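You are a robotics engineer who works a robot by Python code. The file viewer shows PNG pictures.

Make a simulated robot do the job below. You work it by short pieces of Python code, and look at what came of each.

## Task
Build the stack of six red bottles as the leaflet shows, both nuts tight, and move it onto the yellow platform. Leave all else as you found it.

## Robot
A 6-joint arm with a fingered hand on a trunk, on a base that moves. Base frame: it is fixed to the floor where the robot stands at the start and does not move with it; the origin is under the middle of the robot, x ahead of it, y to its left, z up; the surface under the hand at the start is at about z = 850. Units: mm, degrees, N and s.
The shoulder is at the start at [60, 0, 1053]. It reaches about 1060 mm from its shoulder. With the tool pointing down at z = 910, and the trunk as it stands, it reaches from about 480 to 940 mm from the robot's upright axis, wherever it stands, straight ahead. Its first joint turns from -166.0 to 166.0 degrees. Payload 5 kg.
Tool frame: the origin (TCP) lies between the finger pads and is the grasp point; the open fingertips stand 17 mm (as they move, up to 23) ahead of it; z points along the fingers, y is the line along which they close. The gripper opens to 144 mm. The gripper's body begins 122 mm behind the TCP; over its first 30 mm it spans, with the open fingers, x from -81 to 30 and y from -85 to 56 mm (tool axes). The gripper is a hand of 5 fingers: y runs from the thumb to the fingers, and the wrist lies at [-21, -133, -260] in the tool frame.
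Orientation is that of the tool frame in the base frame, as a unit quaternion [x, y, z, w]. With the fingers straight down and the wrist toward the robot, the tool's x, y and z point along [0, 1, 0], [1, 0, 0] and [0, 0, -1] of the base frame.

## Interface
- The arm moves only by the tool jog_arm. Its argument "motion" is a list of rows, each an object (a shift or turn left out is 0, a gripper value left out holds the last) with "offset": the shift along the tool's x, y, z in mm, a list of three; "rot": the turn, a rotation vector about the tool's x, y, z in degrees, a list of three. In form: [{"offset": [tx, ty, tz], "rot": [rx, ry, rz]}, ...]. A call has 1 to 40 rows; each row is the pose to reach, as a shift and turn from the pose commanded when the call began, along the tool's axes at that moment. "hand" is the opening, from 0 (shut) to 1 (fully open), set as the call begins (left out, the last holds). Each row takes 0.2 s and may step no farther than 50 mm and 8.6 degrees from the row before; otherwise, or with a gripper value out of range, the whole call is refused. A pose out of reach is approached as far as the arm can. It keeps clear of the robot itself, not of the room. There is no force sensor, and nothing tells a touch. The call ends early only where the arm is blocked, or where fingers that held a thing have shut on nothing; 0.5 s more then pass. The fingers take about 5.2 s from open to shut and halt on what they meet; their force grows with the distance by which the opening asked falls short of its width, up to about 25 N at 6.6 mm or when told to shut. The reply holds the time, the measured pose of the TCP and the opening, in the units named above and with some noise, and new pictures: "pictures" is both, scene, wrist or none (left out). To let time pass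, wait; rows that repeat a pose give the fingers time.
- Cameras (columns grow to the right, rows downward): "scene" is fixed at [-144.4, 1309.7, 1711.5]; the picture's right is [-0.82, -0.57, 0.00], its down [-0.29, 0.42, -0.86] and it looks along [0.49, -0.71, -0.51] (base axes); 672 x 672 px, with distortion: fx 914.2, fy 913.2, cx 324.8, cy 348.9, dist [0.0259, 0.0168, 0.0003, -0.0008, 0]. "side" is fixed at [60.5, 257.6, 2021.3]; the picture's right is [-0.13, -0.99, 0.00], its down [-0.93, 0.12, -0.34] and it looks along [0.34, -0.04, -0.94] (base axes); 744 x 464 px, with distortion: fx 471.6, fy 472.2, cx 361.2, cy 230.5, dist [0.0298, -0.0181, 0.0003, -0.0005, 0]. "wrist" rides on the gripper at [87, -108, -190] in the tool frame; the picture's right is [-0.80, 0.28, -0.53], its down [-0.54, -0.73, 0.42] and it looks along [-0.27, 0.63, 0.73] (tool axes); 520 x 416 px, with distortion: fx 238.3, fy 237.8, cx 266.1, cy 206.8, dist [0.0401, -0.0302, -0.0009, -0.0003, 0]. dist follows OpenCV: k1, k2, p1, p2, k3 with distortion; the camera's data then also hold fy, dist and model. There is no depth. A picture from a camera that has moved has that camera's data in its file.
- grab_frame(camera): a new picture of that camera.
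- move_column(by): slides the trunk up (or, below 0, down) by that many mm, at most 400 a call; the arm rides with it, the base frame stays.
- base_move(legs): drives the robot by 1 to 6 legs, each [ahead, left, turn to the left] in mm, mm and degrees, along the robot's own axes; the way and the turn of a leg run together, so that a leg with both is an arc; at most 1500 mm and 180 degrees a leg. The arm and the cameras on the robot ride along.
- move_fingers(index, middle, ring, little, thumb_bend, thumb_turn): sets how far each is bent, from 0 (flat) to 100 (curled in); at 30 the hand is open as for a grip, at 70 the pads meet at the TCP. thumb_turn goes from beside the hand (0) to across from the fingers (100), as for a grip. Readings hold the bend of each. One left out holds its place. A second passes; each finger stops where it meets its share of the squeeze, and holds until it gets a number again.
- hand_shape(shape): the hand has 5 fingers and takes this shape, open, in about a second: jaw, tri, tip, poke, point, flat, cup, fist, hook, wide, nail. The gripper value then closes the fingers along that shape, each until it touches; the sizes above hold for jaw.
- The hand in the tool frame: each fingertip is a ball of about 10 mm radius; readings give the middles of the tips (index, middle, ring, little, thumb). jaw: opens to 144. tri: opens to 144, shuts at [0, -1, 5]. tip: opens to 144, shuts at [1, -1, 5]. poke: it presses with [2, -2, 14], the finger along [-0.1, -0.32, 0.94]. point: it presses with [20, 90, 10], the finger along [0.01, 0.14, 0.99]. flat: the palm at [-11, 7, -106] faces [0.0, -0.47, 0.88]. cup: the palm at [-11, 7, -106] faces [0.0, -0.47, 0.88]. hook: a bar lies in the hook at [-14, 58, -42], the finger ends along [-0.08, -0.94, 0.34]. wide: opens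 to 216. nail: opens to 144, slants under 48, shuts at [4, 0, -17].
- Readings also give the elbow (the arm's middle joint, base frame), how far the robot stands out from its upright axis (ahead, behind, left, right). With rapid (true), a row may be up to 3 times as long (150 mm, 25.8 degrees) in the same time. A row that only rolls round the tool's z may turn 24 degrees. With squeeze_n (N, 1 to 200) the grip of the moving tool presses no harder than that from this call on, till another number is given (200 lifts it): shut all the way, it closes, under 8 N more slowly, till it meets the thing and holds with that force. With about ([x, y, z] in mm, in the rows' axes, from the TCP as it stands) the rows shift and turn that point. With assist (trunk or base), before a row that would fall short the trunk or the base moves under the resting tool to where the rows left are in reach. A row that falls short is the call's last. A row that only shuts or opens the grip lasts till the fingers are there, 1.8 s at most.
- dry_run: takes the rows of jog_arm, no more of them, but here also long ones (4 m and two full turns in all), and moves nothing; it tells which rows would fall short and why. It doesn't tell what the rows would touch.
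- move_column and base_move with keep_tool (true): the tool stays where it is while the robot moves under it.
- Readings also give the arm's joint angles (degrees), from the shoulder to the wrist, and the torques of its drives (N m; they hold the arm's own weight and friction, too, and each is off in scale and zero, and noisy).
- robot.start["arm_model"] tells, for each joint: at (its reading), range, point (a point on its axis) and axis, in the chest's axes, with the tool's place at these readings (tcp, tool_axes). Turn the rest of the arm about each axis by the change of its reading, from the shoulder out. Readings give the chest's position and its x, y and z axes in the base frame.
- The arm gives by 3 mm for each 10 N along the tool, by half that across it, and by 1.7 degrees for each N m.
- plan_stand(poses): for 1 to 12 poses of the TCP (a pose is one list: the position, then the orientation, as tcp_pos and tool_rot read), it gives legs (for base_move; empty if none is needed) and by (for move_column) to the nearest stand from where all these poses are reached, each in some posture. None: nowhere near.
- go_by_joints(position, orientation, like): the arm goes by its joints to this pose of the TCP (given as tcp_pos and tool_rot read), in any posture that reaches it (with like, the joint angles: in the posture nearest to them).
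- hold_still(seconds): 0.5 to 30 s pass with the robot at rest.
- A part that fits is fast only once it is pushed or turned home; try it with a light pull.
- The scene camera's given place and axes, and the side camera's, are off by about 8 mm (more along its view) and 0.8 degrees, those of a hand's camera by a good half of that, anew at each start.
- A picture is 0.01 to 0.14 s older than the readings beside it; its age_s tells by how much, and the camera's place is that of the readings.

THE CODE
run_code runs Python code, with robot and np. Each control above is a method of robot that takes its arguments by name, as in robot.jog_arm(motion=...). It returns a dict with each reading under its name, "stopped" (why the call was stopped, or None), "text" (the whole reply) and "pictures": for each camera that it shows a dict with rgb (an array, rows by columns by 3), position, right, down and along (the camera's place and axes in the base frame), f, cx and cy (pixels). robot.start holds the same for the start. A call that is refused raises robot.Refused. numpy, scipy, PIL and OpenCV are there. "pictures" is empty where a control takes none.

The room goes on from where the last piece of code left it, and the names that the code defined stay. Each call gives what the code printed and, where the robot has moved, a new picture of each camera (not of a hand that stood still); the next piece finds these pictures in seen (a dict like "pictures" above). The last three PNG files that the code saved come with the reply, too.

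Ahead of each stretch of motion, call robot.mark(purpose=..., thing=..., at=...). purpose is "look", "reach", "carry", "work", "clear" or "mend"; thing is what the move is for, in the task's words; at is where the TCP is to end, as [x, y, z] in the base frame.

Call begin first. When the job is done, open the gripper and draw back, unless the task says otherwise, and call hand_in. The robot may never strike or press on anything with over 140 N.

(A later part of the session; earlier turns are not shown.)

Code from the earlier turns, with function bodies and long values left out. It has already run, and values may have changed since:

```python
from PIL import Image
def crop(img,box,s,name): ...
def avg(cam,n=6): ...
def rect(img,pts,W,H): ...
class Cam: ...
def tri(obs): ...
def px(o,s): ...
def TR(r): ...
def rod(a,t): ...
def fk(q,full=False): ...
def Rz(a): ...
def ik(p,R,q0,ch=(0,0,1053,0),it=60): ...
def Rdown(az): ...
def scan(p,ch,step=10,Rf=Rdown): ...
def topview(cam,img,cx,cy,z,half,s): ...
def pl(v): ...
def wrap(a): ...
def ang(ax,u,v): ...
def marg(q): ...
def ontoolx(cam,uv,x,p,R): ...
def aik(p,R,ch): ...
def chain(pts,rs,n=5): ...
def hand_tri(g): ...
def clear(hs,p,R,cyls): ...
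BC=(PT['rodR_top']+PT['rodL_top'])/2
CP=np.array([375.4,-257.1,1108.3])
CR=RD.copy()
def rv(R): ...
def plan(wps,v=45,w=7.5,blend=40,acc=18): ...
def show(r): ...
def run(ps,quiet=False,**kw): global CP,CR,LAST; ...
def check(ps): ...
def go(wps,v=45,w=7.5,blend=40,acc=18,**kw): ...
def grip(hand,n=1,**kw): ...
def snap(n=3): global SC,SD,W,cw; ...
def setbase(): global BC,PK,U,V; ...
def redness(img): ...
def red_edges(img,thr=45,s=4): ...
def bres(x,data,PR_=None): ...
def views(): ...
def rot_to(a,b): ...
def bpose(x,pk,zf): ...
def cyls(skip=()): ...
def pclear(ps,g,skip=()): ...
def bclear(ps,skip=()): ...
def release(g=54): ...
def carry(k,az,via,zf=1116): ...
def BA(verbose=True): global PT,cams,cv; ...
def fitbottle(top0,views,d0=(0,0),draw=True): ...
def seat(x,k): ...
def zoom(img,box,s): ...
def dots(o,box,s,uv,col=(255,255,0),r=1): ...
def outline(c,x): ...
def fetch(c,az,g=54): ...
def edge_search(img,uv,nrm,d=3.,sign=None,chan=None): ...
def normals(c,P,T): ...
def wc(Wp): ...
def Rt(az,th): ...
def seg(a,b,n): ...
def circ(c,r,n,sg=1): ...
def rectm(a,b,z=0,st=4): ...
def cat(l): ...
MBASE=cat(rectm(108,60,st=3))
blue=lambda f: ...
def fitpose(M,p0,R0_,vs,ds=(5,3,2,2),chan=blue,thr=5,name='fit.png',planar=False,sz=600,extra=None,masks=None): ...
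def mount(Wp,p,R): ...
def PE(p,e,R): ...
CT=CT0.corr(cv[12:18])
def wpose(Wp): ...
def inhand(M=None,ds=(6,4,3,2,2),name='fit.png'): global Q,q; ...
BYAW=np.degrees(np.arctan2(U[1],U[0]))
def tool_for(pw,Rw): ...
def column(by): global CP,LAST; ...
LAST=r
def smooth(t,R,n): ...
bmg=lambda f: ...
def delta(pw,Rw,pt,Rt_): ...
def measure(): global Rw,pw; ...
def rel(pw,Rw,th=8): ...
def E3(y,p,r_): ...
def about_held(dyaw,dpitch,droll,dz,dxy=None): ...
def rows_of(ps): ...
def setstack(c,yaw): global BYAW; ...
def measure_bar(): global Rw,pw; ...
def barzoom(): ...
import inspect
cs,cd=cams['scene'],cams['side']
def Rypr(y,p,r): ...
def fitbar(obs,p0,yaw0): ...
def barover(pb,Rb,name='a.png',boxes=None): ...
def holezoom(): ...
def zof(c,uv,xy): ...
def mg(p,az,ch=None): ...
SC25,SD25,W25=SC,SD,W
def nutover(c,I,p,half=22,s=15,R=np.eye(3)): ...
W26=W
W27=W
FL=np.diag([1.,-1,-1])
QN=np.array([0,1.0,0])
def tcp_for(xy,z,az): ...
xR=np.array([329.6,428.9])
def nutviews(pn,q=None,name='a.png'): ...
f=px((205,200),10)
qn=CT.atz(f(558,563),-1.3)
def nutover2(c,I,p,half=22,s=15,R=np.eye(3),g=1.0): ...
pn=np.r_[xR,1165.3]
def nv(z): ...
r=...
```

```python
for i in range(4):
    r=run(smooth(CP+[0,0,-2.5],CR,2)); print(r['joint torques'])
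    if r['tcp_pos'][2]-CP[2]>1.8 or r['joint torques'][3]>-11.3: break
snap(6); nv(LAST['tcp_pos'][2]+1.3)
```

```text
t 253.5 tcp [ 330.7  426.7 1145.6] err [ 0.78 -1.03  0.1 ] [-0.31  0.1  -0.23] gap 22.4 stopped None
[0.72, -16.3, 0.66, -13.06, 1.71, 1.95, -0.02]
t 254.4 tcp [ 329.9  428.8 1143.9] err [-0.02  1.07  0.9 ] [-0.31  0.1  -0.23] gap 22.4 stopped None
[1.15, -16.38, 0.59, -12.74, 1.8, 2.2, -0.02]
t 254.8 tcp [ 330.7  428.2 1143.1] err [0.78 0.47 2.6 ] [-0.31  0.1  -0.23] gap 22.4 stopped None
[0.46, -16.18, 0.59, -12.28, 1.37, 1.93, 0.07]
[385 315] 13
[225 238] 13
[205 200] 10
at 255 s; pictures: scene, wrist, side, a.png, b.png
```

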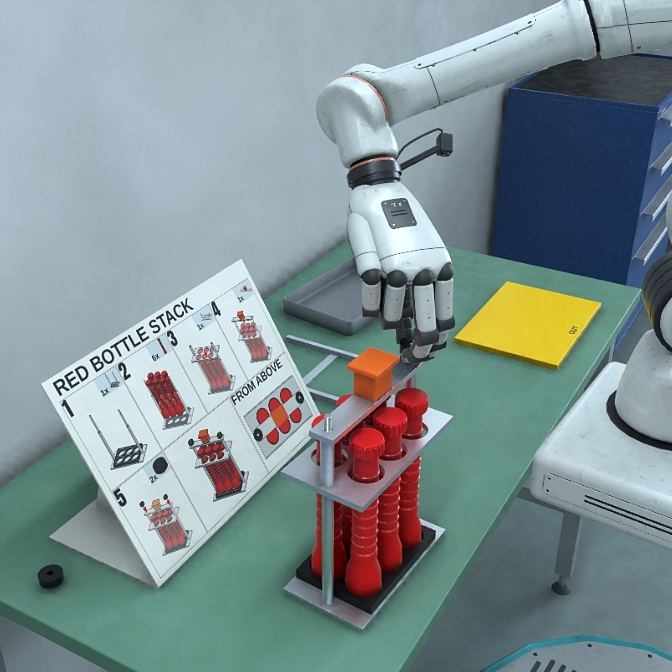

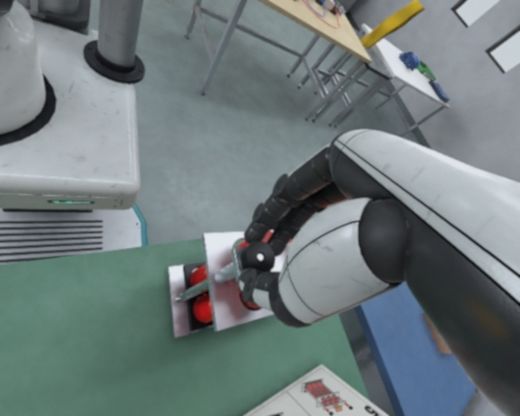

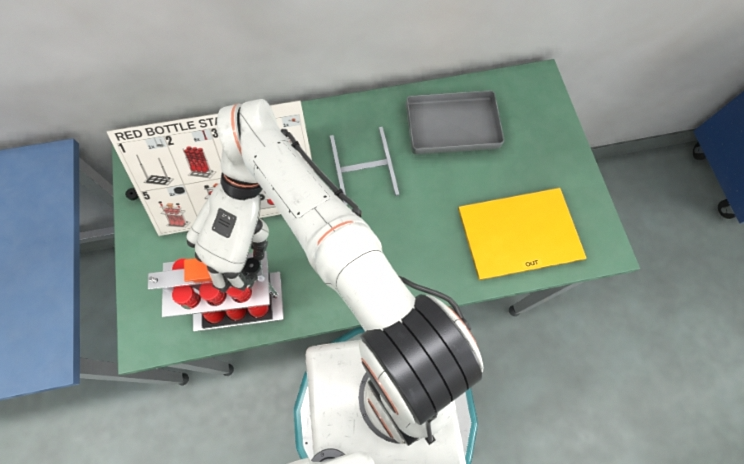

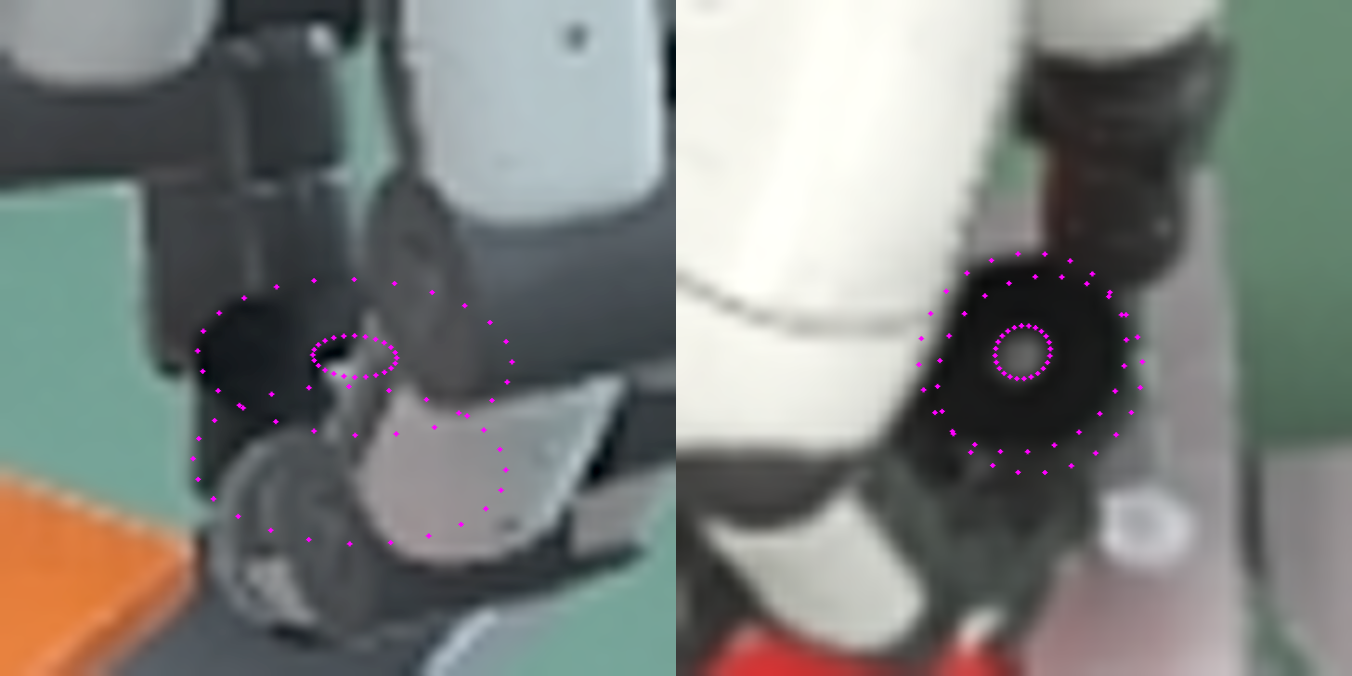

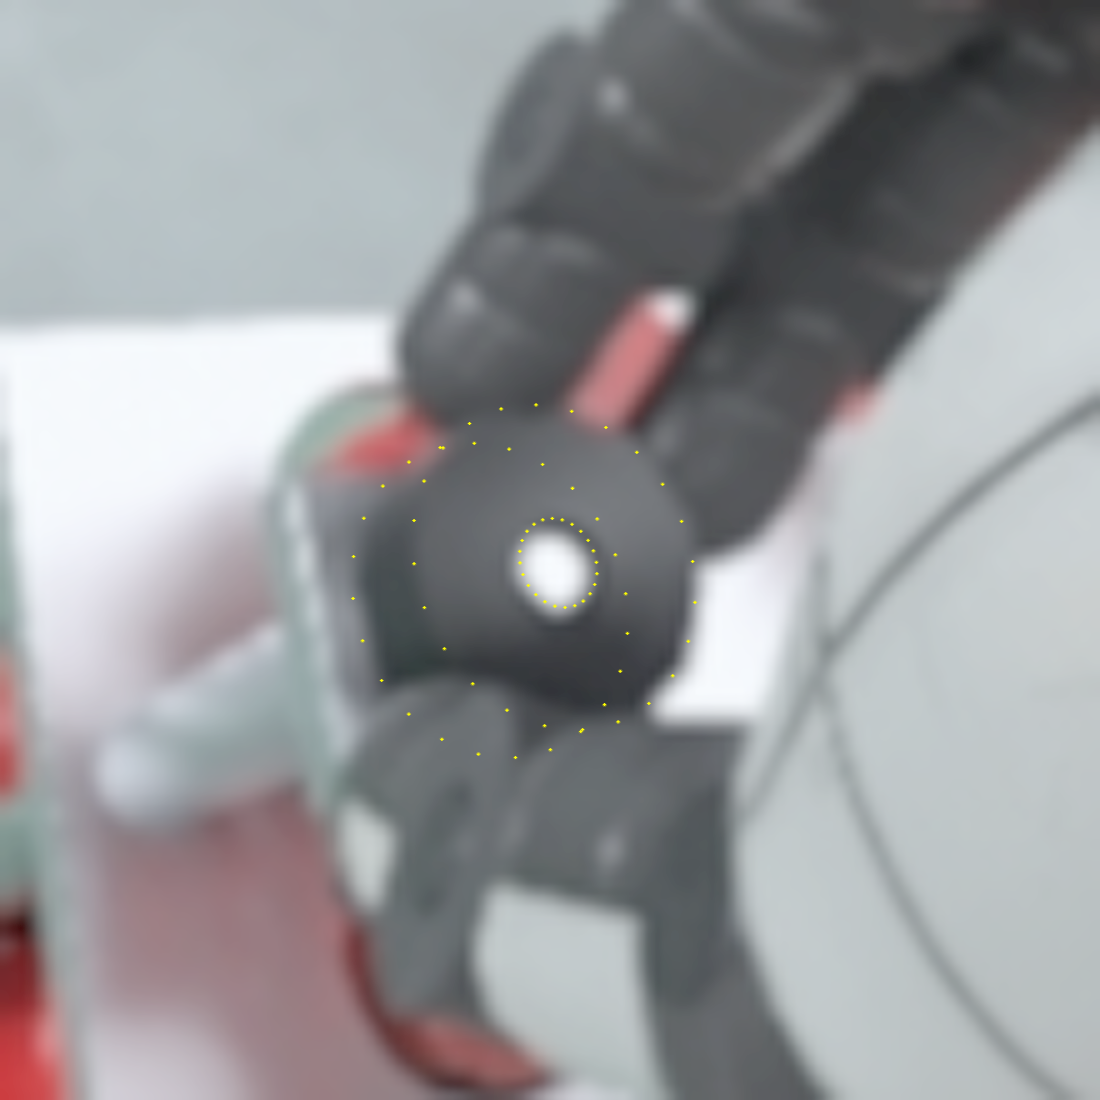

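```python
r=robot.grab_frame(camera='wrist'); print(r.keys()); print(r['text'])
r=robot.dry_run(motion=[{'offset':[0,0,0]}]); print(r.keys()); print(r['text'])
print(np.array([wpose(robot.grab_frame(camera='wrist')['pictures']['wrist'])[0] for i in range(6)]),CP)
```

```text
dict_keys(['stopped', 'text', 'taken', 'pictures'])
taken
dict_keys(['stopped', 'text', 'every row is in reach', 'fingertips at the last pose, as now bent (base frame)', 'pictures'])
every row is in reach
fingertips at the last pose, as now bent (base frame): [[307.0, 430.0, 1135.0], [320.0, 451.0, 1135.0], [356.0, 454.0, 1233.0], [366.0, 466.0, 1240.0], [349.0, 415.0, 1137.0]]
[[ 330.4  429.4 1142.6]
 [ 330.4  429.4 1142.6]
 [ 330.4  429.4 1142.6]
 [ 330.4  429.4 1142.6]
 [ 330.4  429.4 1142.6]
 [ 330.4  429.4 1142.6]] [ 329.9  427.7 1140.5]
at 255 s; pictures: scene, wrist, side
```

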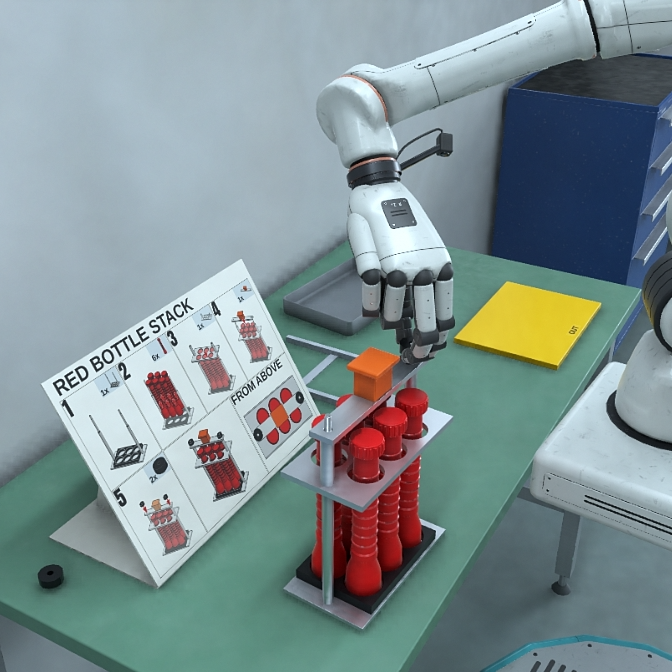

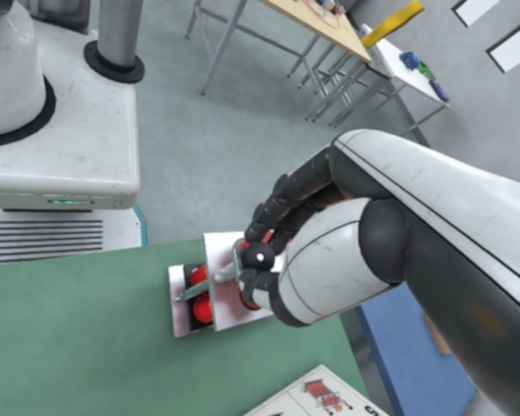

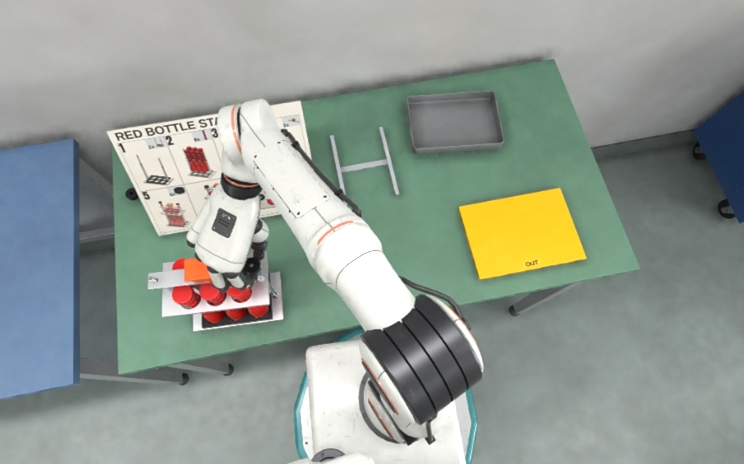

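```python
print(wpose(W27)[0],wpose(W26)[0],wpose(W25)[0])
robot.mark(purpose='work',thing='first nut',at=[329.4,428.6,1138])
def azof(R): return np.degrees(np.arctan2(R[1,1],R[0,1]))
def turnrows(a0,a1,axis0,axis1,z1,rate=8.0,acc=4.0):
    L=abs(a1-a0); mm=np.linspace(0,L,2001); mid=(mm[1:]+mm[:-1])/2
    vel=np.minimum(rate,np.sqrt(2*acc*np.minimum(mid,L-mid))); T=np.r_[0,np.cumsum(np.diff(mm)/vel)]; n=int(np.ceil(T[-1]))
    s=np.interp(np.linspace(0,T[-1],n+1)[1:],T,mm)/L
    return [tcp_for(np.array(axis0)+(np.array(axis1)-np.array(axis0))*x,CP[2]+(z1-CP[2])*x,a0+(a1-a0)*x) for x in s]
AZ=145.
def turn(a1,z1,axis1=None,rate=8.0,**kw):
    global AZ
    ax0=(CP+CR@QN)[:2]; ps=turnrows(AZ,a1,ax0,ax0 if axis1 is None else axis1,z1,rate)
    assert check(ps)>3,check(ps)
    r=run(ps,**kw); AZ=a1; print(r['joint torques'],r['fingertips'][:2],r['fingertips'][4]); return r
def basefit():
    p,R=fitpose(MBASE,np.r_[BC[:2],858.3]+[.3,.3,0],Rz(BYAW),views()[:2],name='c.png',planar=True)[:2]
    return p,R
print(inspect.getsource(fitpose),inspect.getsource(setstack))
SC28,SD28,W28=SC,SD,W
turn(55,1140.3,axis1=[329.3,428.5])
snap(6); nv(wpose(W)[0][2]+1.3); print(wpose(W)[0],CP)
```

```text
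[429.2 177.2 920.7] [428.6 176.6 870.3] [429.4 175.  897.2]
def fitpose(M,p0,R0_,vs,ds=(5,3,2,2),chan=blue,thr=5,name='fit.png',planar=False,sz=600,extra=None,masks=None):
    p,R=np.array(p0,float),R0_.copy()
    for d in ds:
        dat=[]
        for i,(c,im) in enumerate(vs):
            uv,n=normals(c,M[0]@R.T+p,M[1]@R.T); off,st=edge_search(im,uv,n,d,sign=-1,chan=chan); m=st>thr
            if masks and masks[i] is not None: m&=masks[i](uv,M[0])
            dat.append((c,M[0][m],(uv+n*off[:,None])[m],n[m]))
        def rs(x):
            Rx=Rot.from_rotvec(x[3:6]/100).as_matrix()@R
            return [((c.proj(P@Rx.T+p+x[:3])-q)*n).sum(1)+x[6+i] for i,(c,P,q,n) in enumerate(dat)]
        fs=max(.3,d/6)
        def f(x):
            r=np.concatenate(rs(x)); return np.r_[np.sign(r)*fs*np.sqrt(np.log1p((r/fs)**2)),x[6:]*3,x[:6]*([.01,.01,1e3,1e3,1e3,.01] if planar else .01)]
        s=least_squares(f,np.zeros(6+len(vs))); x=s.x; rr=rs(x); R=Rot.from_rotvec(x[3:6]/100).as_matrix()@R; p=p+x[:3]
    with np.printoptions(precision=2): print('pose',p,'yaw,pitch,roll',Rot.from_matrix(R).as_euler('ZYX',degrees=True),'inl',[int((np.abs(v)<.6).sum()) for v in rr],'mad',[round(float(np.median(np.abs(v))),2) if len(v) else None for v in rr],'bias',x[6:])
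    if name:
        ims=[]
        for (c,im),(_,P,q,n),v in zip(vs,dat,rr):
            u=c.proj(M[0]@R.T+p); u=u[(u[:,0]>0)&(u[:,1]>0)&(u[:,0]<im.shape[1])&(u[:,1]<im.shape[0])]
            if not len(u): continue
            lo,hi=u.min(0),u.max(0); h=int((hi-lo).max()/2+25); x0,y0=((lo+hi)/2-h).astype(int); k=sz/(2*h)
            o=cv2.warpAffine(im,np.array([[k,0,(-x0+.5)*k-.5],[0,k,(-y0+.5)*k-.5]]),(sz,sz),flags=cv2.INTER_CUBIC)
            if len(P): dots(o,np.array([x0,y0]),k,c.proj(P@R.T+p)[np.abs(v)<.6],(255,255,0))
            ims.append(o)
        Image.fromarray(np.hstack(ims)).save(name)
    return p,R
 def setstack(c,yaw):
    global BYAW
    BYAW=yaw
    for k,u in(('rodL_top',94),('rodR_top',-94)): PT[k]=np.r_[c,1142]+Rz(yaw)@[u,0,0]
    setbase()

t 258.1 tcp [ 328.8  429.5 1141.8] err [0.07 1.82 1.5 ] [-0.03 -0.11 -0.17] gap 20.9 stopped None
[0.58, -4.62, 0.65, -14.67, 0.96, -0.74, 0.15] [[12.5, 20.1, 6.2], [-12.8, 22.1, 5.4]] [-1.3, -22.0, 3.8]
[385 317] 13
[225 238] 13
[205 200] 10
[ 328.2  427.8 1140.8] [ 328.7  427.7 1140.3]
at 258 s; pictures: scene, wrist, side, a.png, b.png
```

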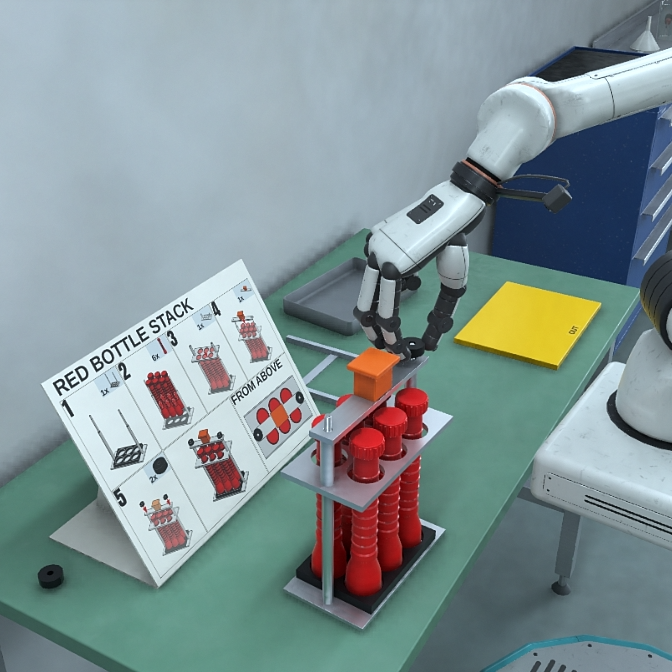

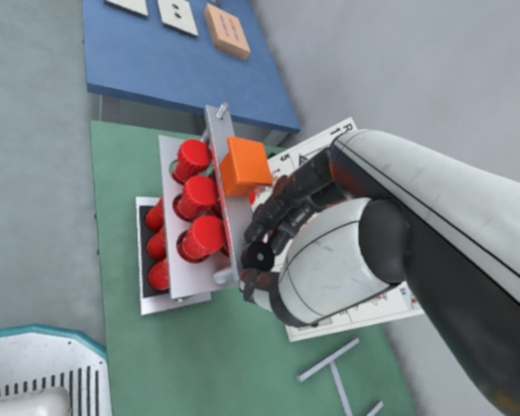

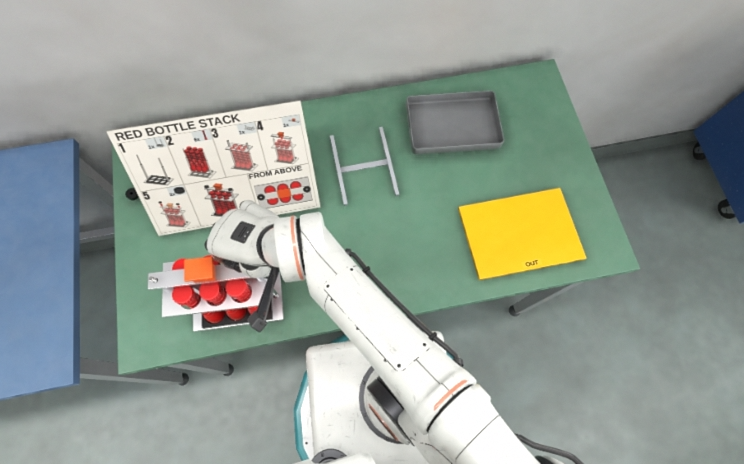

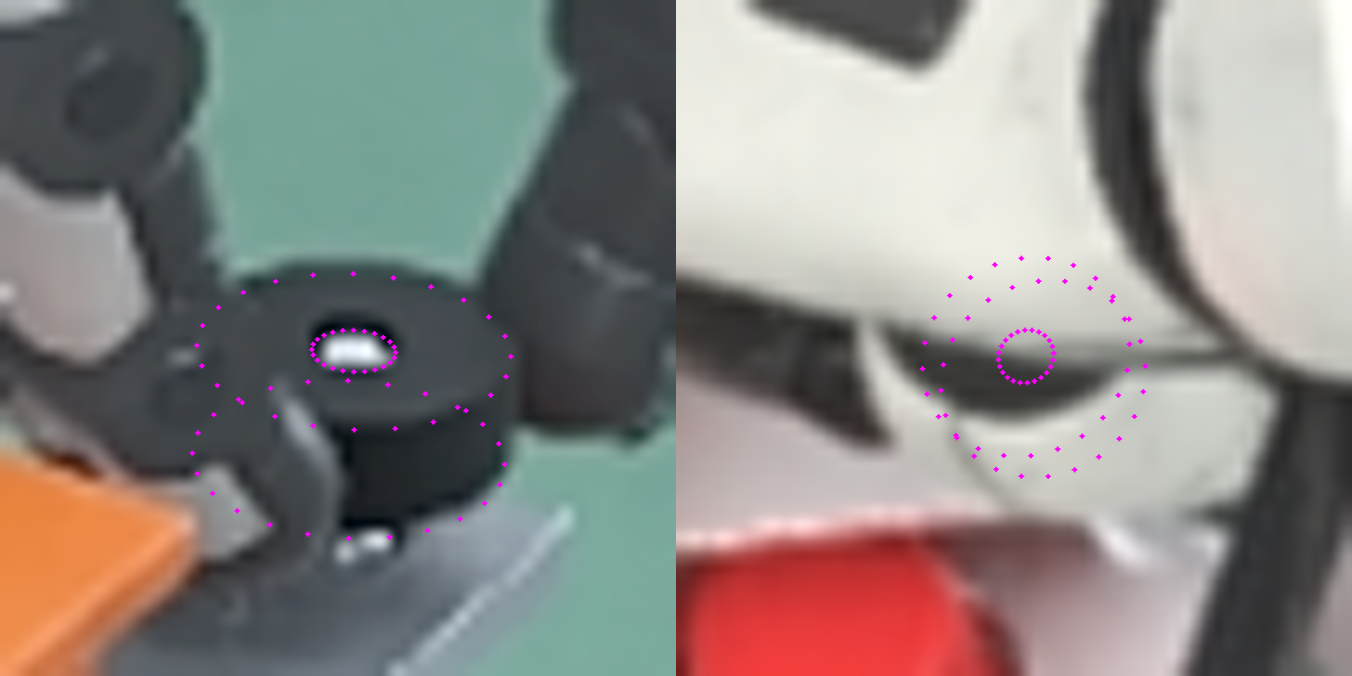

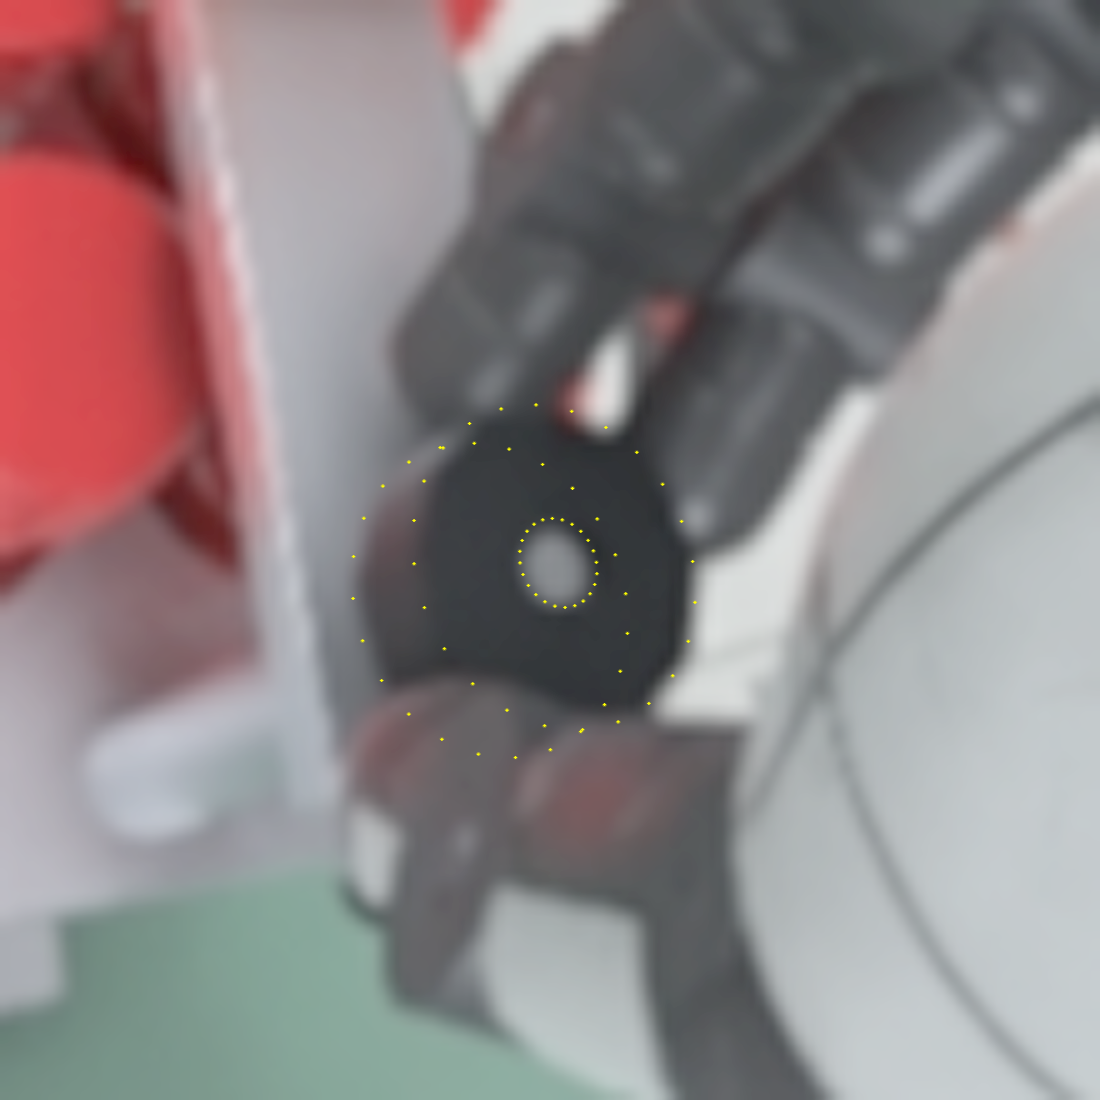

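```python
SC29=SC
ps=turnrows(55,-165,[329.3,428.5],[329.5,428.8],1139.4)
print(check(ps),robot.dry_run(motion=rows_of(ps))['text'][:200])
turn(-165,1139.4,axis1=[329.6,428.8],rate=8.5)
snap(6); nv(1142.1)
pbase,Rbase=fitpose(MBASE,np.array([329.45,523.25,858.3]),Rz(BYAW),views()[:2],name='c.png',planar=True)
```

```text
5.775365783905102 every row is in reach
fingertips at the last pose, as now bent (base frame): [[314.0, 412.0, 1133.0], [306.0, 436.0, 1133.0], [327.0, 466.0, 1232.0], [325.0, 482.0, 1239.0], [351.0, 436.0, 1135.0]]
t 264.0 tcp [ 331.1  429.2 1141. ] err [0.53 0.14 1.6 ] [-0.18  0.14 -0.05] gap 22.4 stopped None
[1.01, -18.74, 0.21, -10.76, 0.47, 1.95, 0.17] [[13.4, 19.2, 4.7], [-13.2, 20.8, 4.7]] [-0.8, -22.8, 3.7]
[385 317] 13
[225 238] 13
[205 200] 10
pose [329.64 522.76 858.3 ] yaw,pitch,roll [90.28 -0.   -0.  ] inl [140, 140] mad [0.13, 0.2] bias [-0.03 -0.05]
at 264 s; pictures: scene, wrist, side, a.png, b.png, c.png
```

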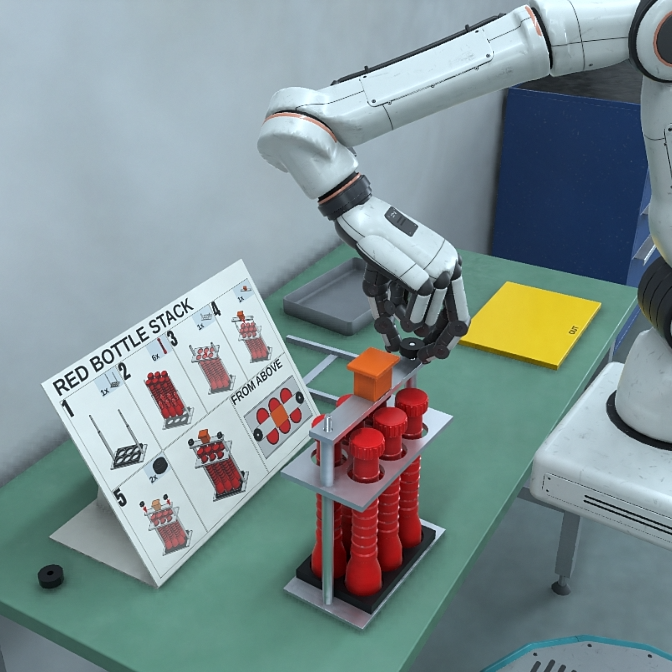

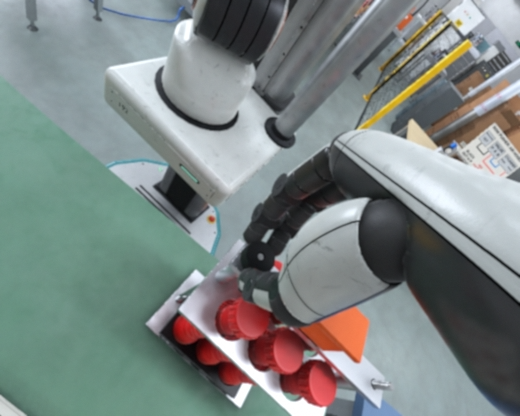

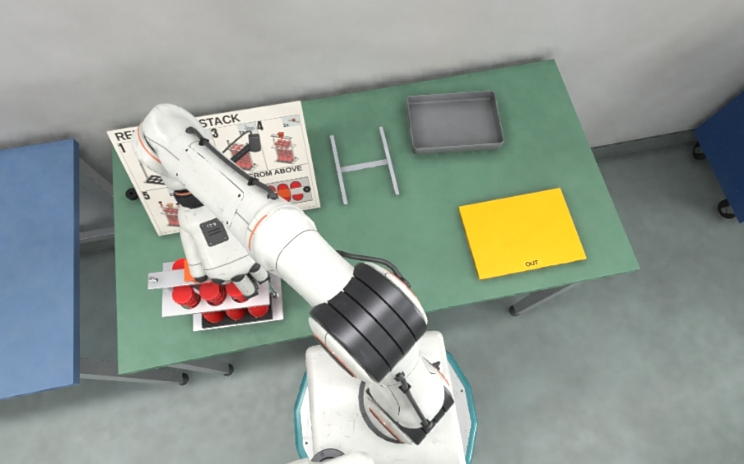

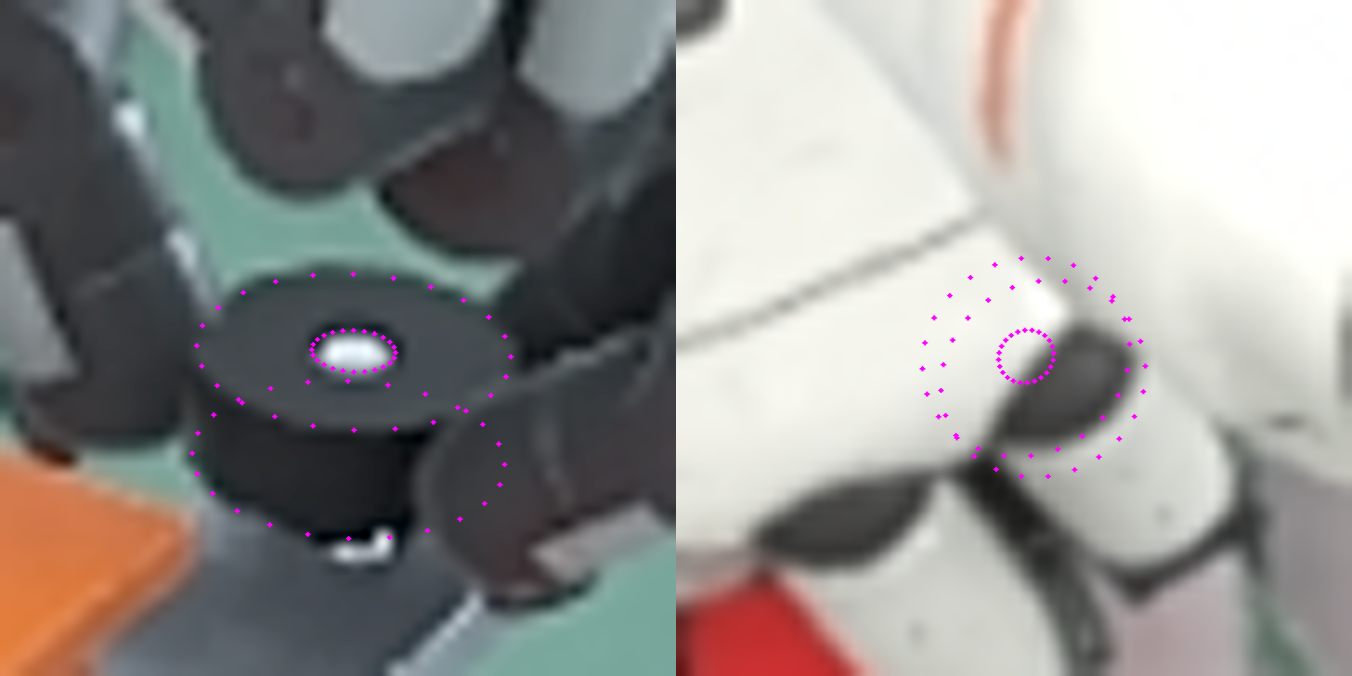

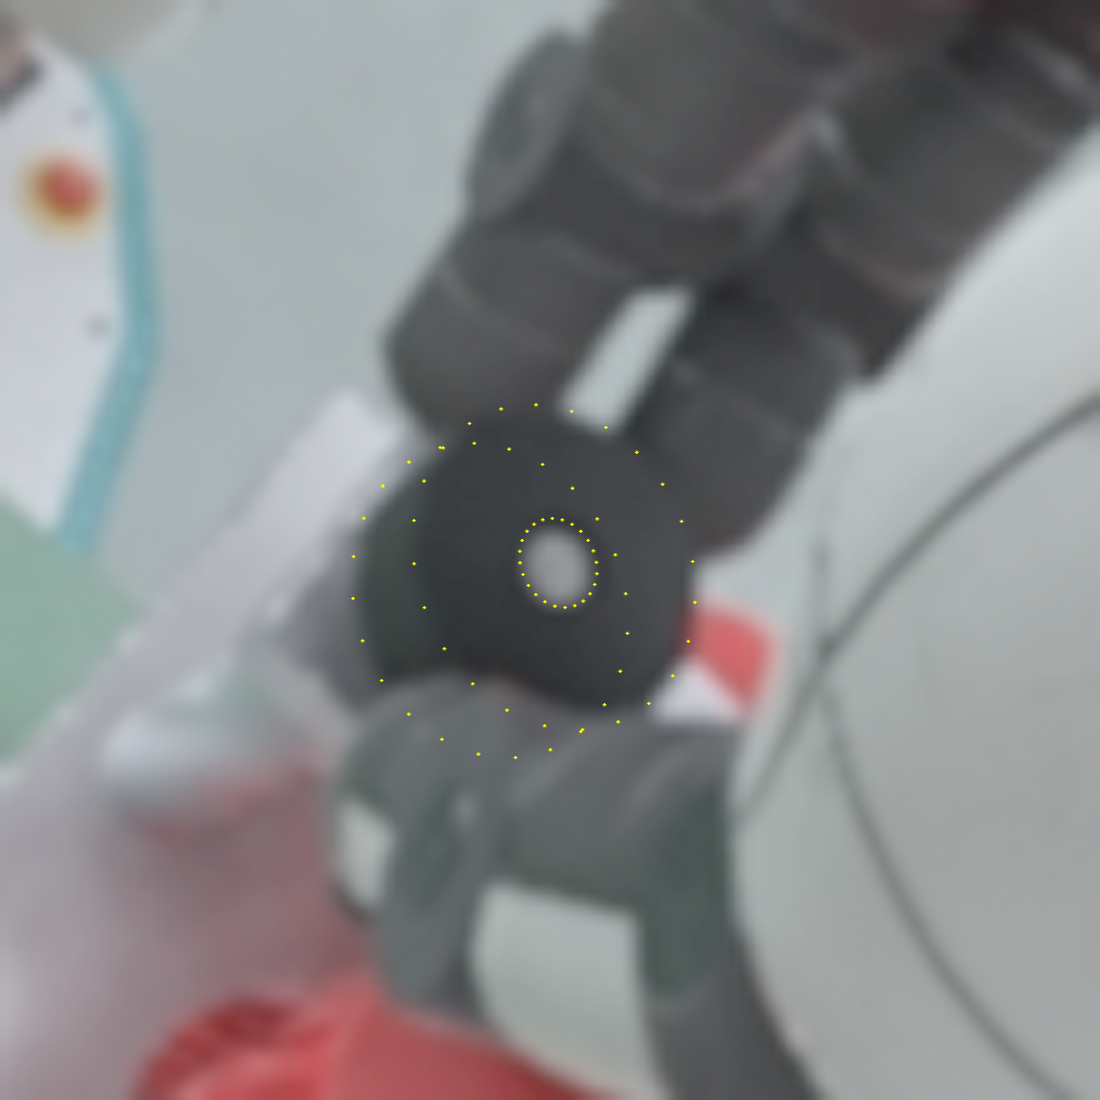

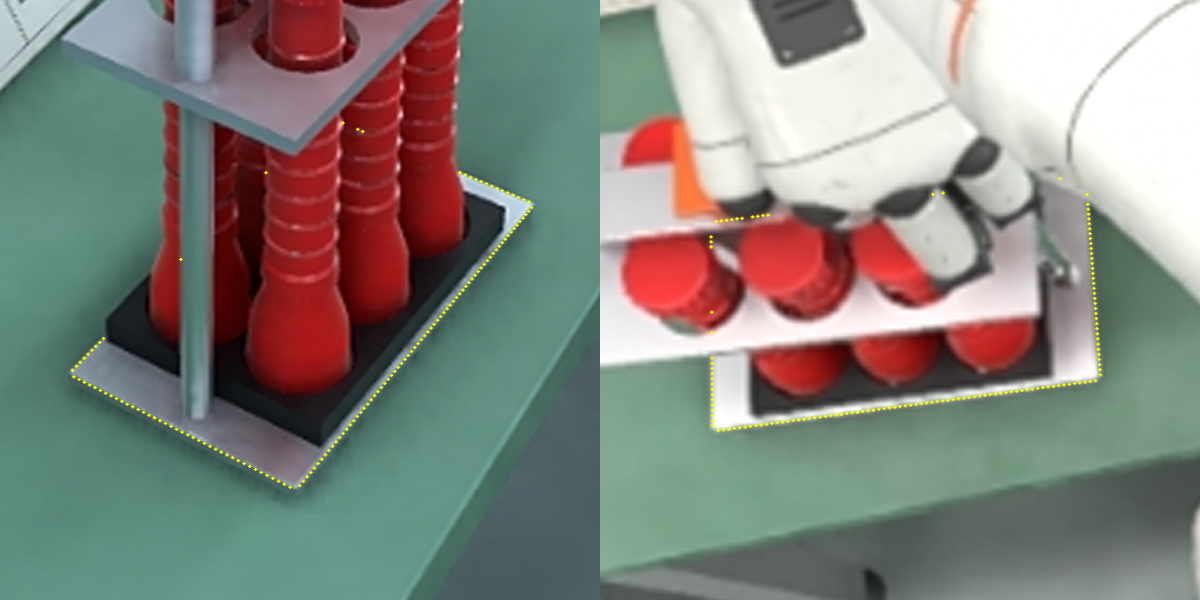

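```python
from scipy.ndimage import map_coordinates
def nutz(I,xy,z0):
    # height of the nut's top from its far edge against the table, scene camera
    d=xy-cs.c[:2]; a0=np.arctan2(d[1],d[0]); zs=np.arange(z0-4,z0+4,.05); out=[]
    g=I['rgb'][:,:,1].astype(float)
    for a in a0+np.radians(np.linspace(-30,30,13)):
        uv=cs.proj(np.c_[np.tile(xy+15.25*np.array([np.cos(a),np.sin(a)]),(len(zs),1)),zs]); v=map_coordinates(g,[uv[:,1],uv[:,0]],order=3)
        h=(v[:10].mean()+v[-10:].mean())/2; out.append(zs[np.argmax(v>h)])
    return round(float(np.mean(out)),2)
print(nutz(SC29,xR,1143),nutz(SC,xR,1142.5))
SC30=SC
def letgo(z,g=40):
    run([(np.r_[CP[:2],z],CR)],hand=g/144,quiet=True)
    if LAST['finger_gap']<g-6: grip(g/144)
letgo(1141.0)
turn(150,1142.2,axis1=[329.4,428.6],rate=14)
snap(4); nv(1142.5)
```

```text
1143.61 1142.77
t 265.5 tcp [ 331.4  429.  1141.3] err [ 0.83 -0.06  0.3 ] [ 0.05  0.25 -0.05] gap 40.7 stopped None
t 271.6 tcp [ 330.8  428.3 1142.7] err [0.53 0.2  0.5 ] [0.   0.   0.26] gap 40.7 stopped None
[0.23, -15.99, 1.62, -12.89, 1.58, 2.05, 0.04] [[11.7, 29.3, 4.6], [-13.5, 29.3, 5.9]] [-1.1, -31.4, 3.9]
[385 317] 13
[225 238] 13
[205 200] 10
at 272 s; pictures: scene, wrist, side, a.png, b.png
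```

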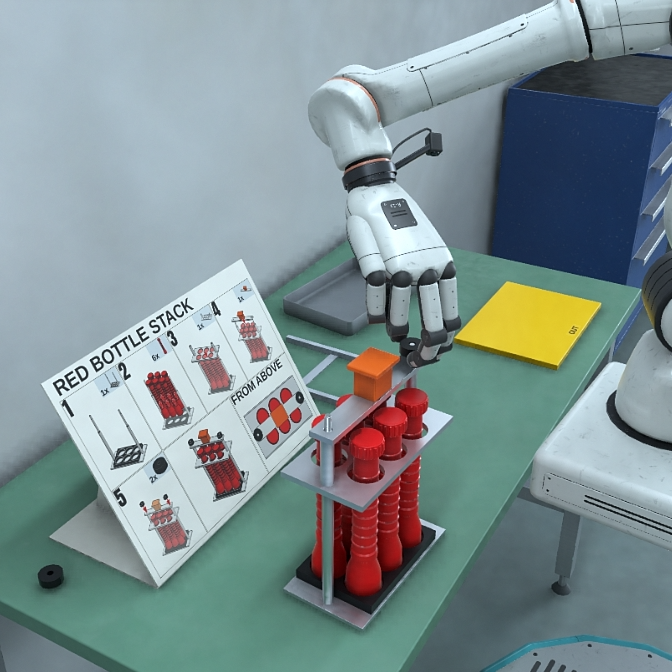

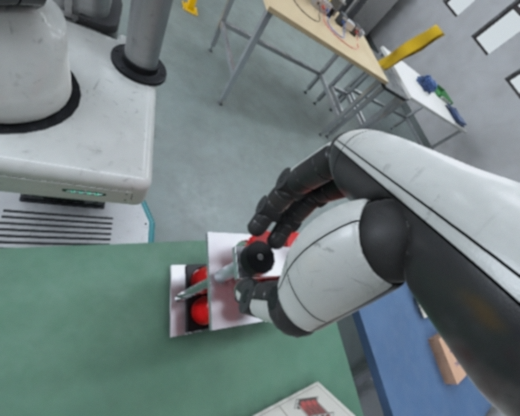

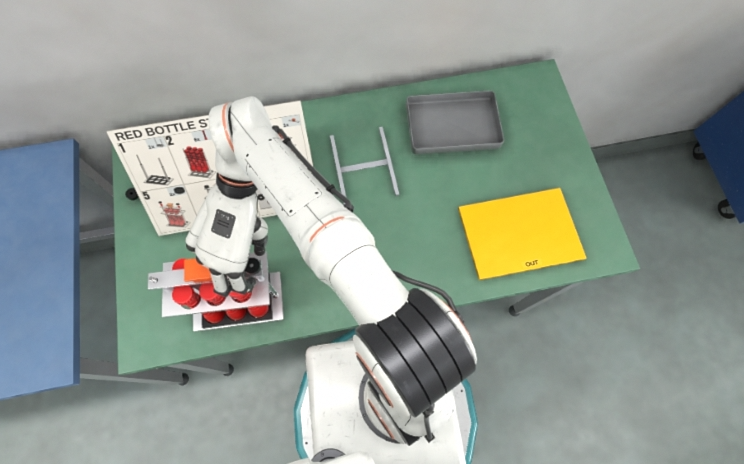

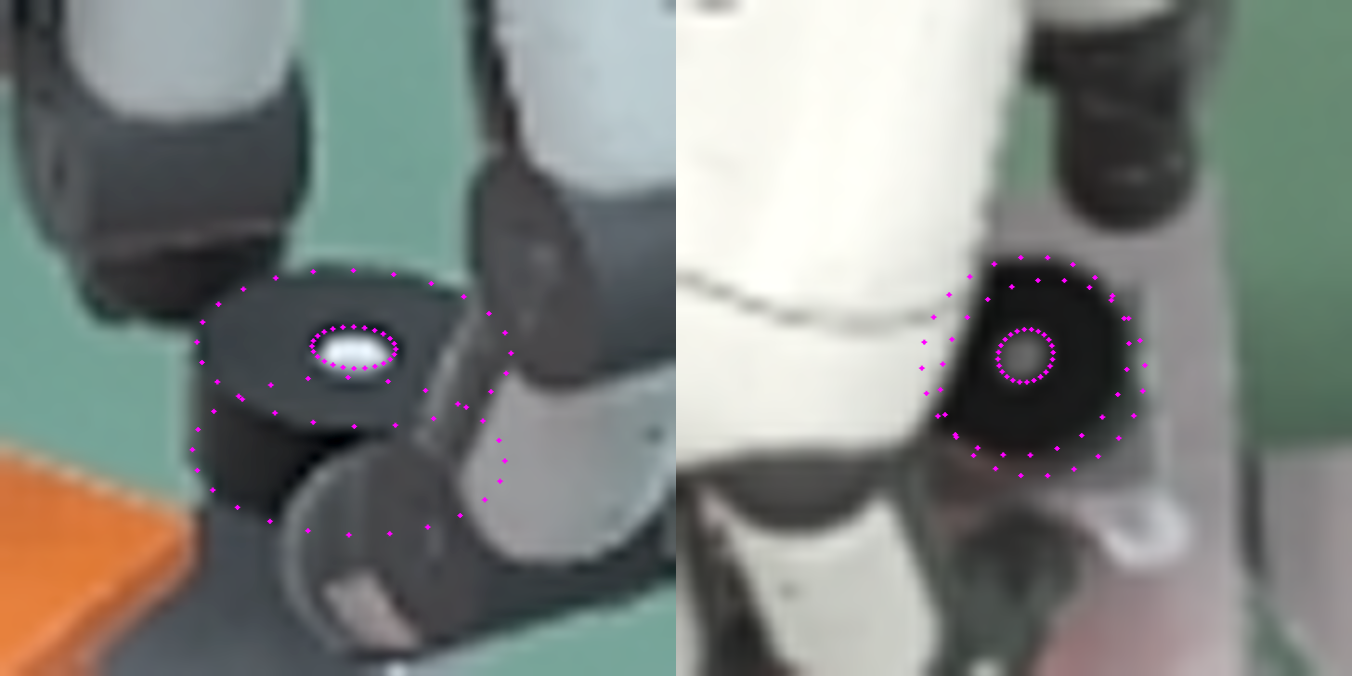

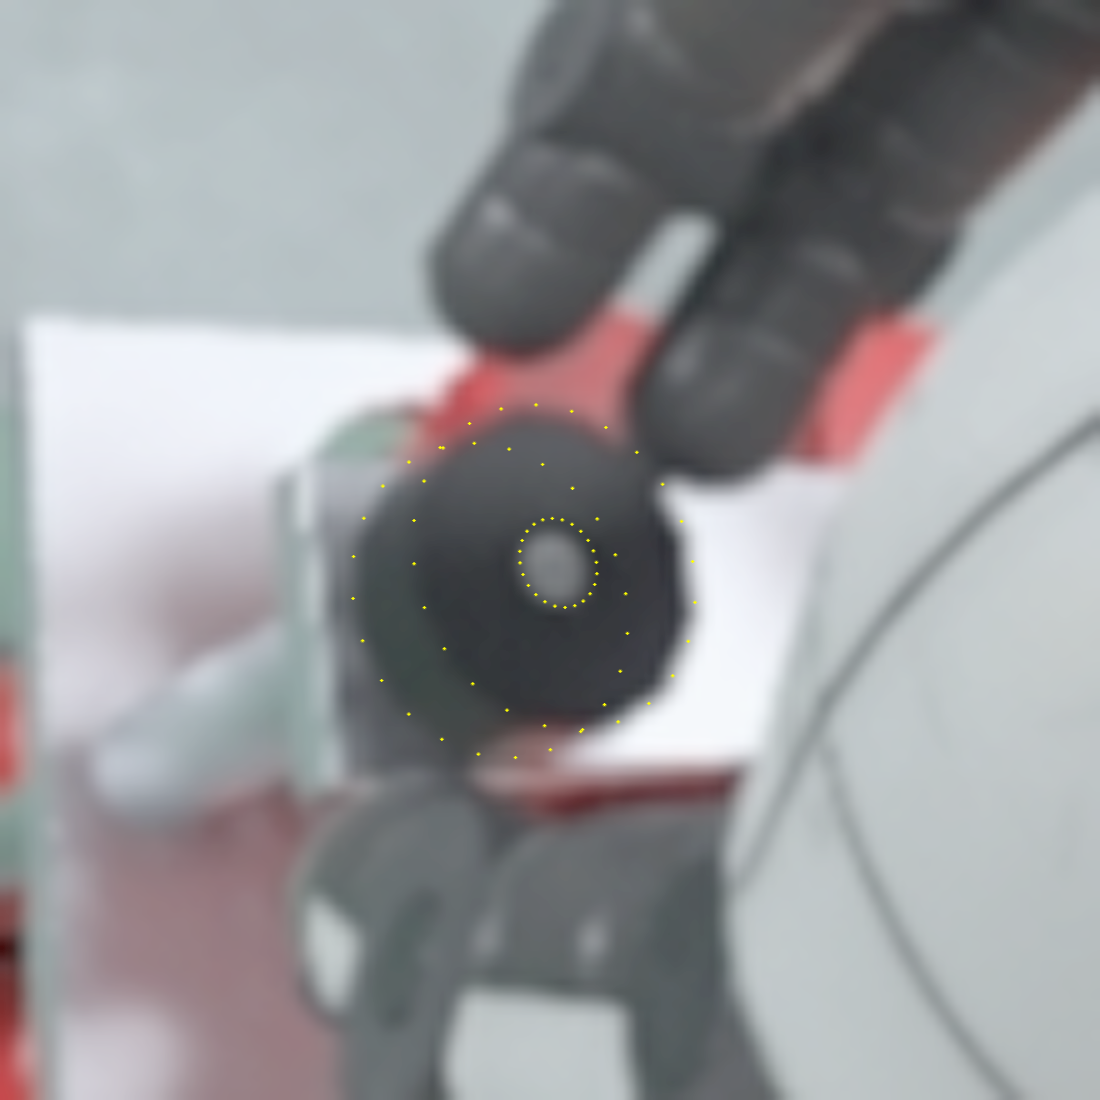

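```python
import io,contextlib
def stackpose(quiet=True):
    global pbase,Rbase
    snap(3)
    with contextlib.redirect_stdout(io.StringIO()) as s_:
        p,R=fitpose(MBASE,pbase,Rbase,views()[:2],ds=(6,4,3,2,2),name=None,planar=True)
    print('   base',s_.getvalue().strip())
    yaw=np.degrees(np.arctan2(R[1,0],R[0,0])); y0=np.degrees(np.arctan2(Rbase[1,0],Rbase[0,0]))
    d=np.abs(SC['rgb'][560:630,280:400].astype(float)-REF['rgb'][560:630,280:400]).mean()
    pbase,Rbase=p,R
    print('   picture change',round(d,1)); return yaw-y0,d
REF=SC
grip(0,squeeze_n=12)
turn(20,1141.4,rate=9)
dy,d=stackpose(); print(nutz(SC,xR,1142))
if abs(dy)<1.5 and d<6:
    turn(-165,1140.7,axis1=[329.4,428.7],rate=9)
    dy,d=stackpose(); print(nutz(SC,xR,1142))
nv(1141.5)
```

```text
t 273.2 tcp [ 330.6  428.1 1142.7] err [0.33 0.   0.5 ] [ 0.06 -0.1   0.  ] gap 24.2 stopped None
t 277.0 tcp [ 328.4  428.9 1142.2] err [-0.06  0.64  0.8 ] [-0.07 -0.09 -0.46] gap 23.1 stopped None
[1.1, -4.11, 1.07, -15.21, -1.26, -1.07, -0.17] [[11.8, 19.6, 4.7], [-11.5, 23.4, 5.5]] [0.3, -21.5, 3.7]
   base pose [329.65 522.57 858.3 ] yaw,pitch,roll [90.31 -0.   -0.  ] inl [141, 73] mad [0.1, 0.22] bias [-0.03  0.01]
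   picture change 1.2
1142.42
t 281.9 tcp [ 331.1  429.1 1140.3] err [ 0.73  0.14 -0.4 ] [-0.66  0.08 -0.3 ] gap 23.3 stopped None
[-0.31, -20.11, 0.85, -11.91, 1.47, 2.84, 0.02] [[11.8, 19.6, 4.7], [-13.0, 21.0, 5.1]] [0.3, -21.5, 3.7]
   base pose [330.17 522.43 858.3 ] yaw,pitch,roll [89.9 -0.  -0. ] inl [140, 137] mad [0.15, 0.19] bias [-0.03 -0.06]
   picture change 3.8
1141.93
[385 317] 13
[225 239] 13
[205 200] 10
at 282 s; pictures: scene, wrist, side, a.png, b.png
```

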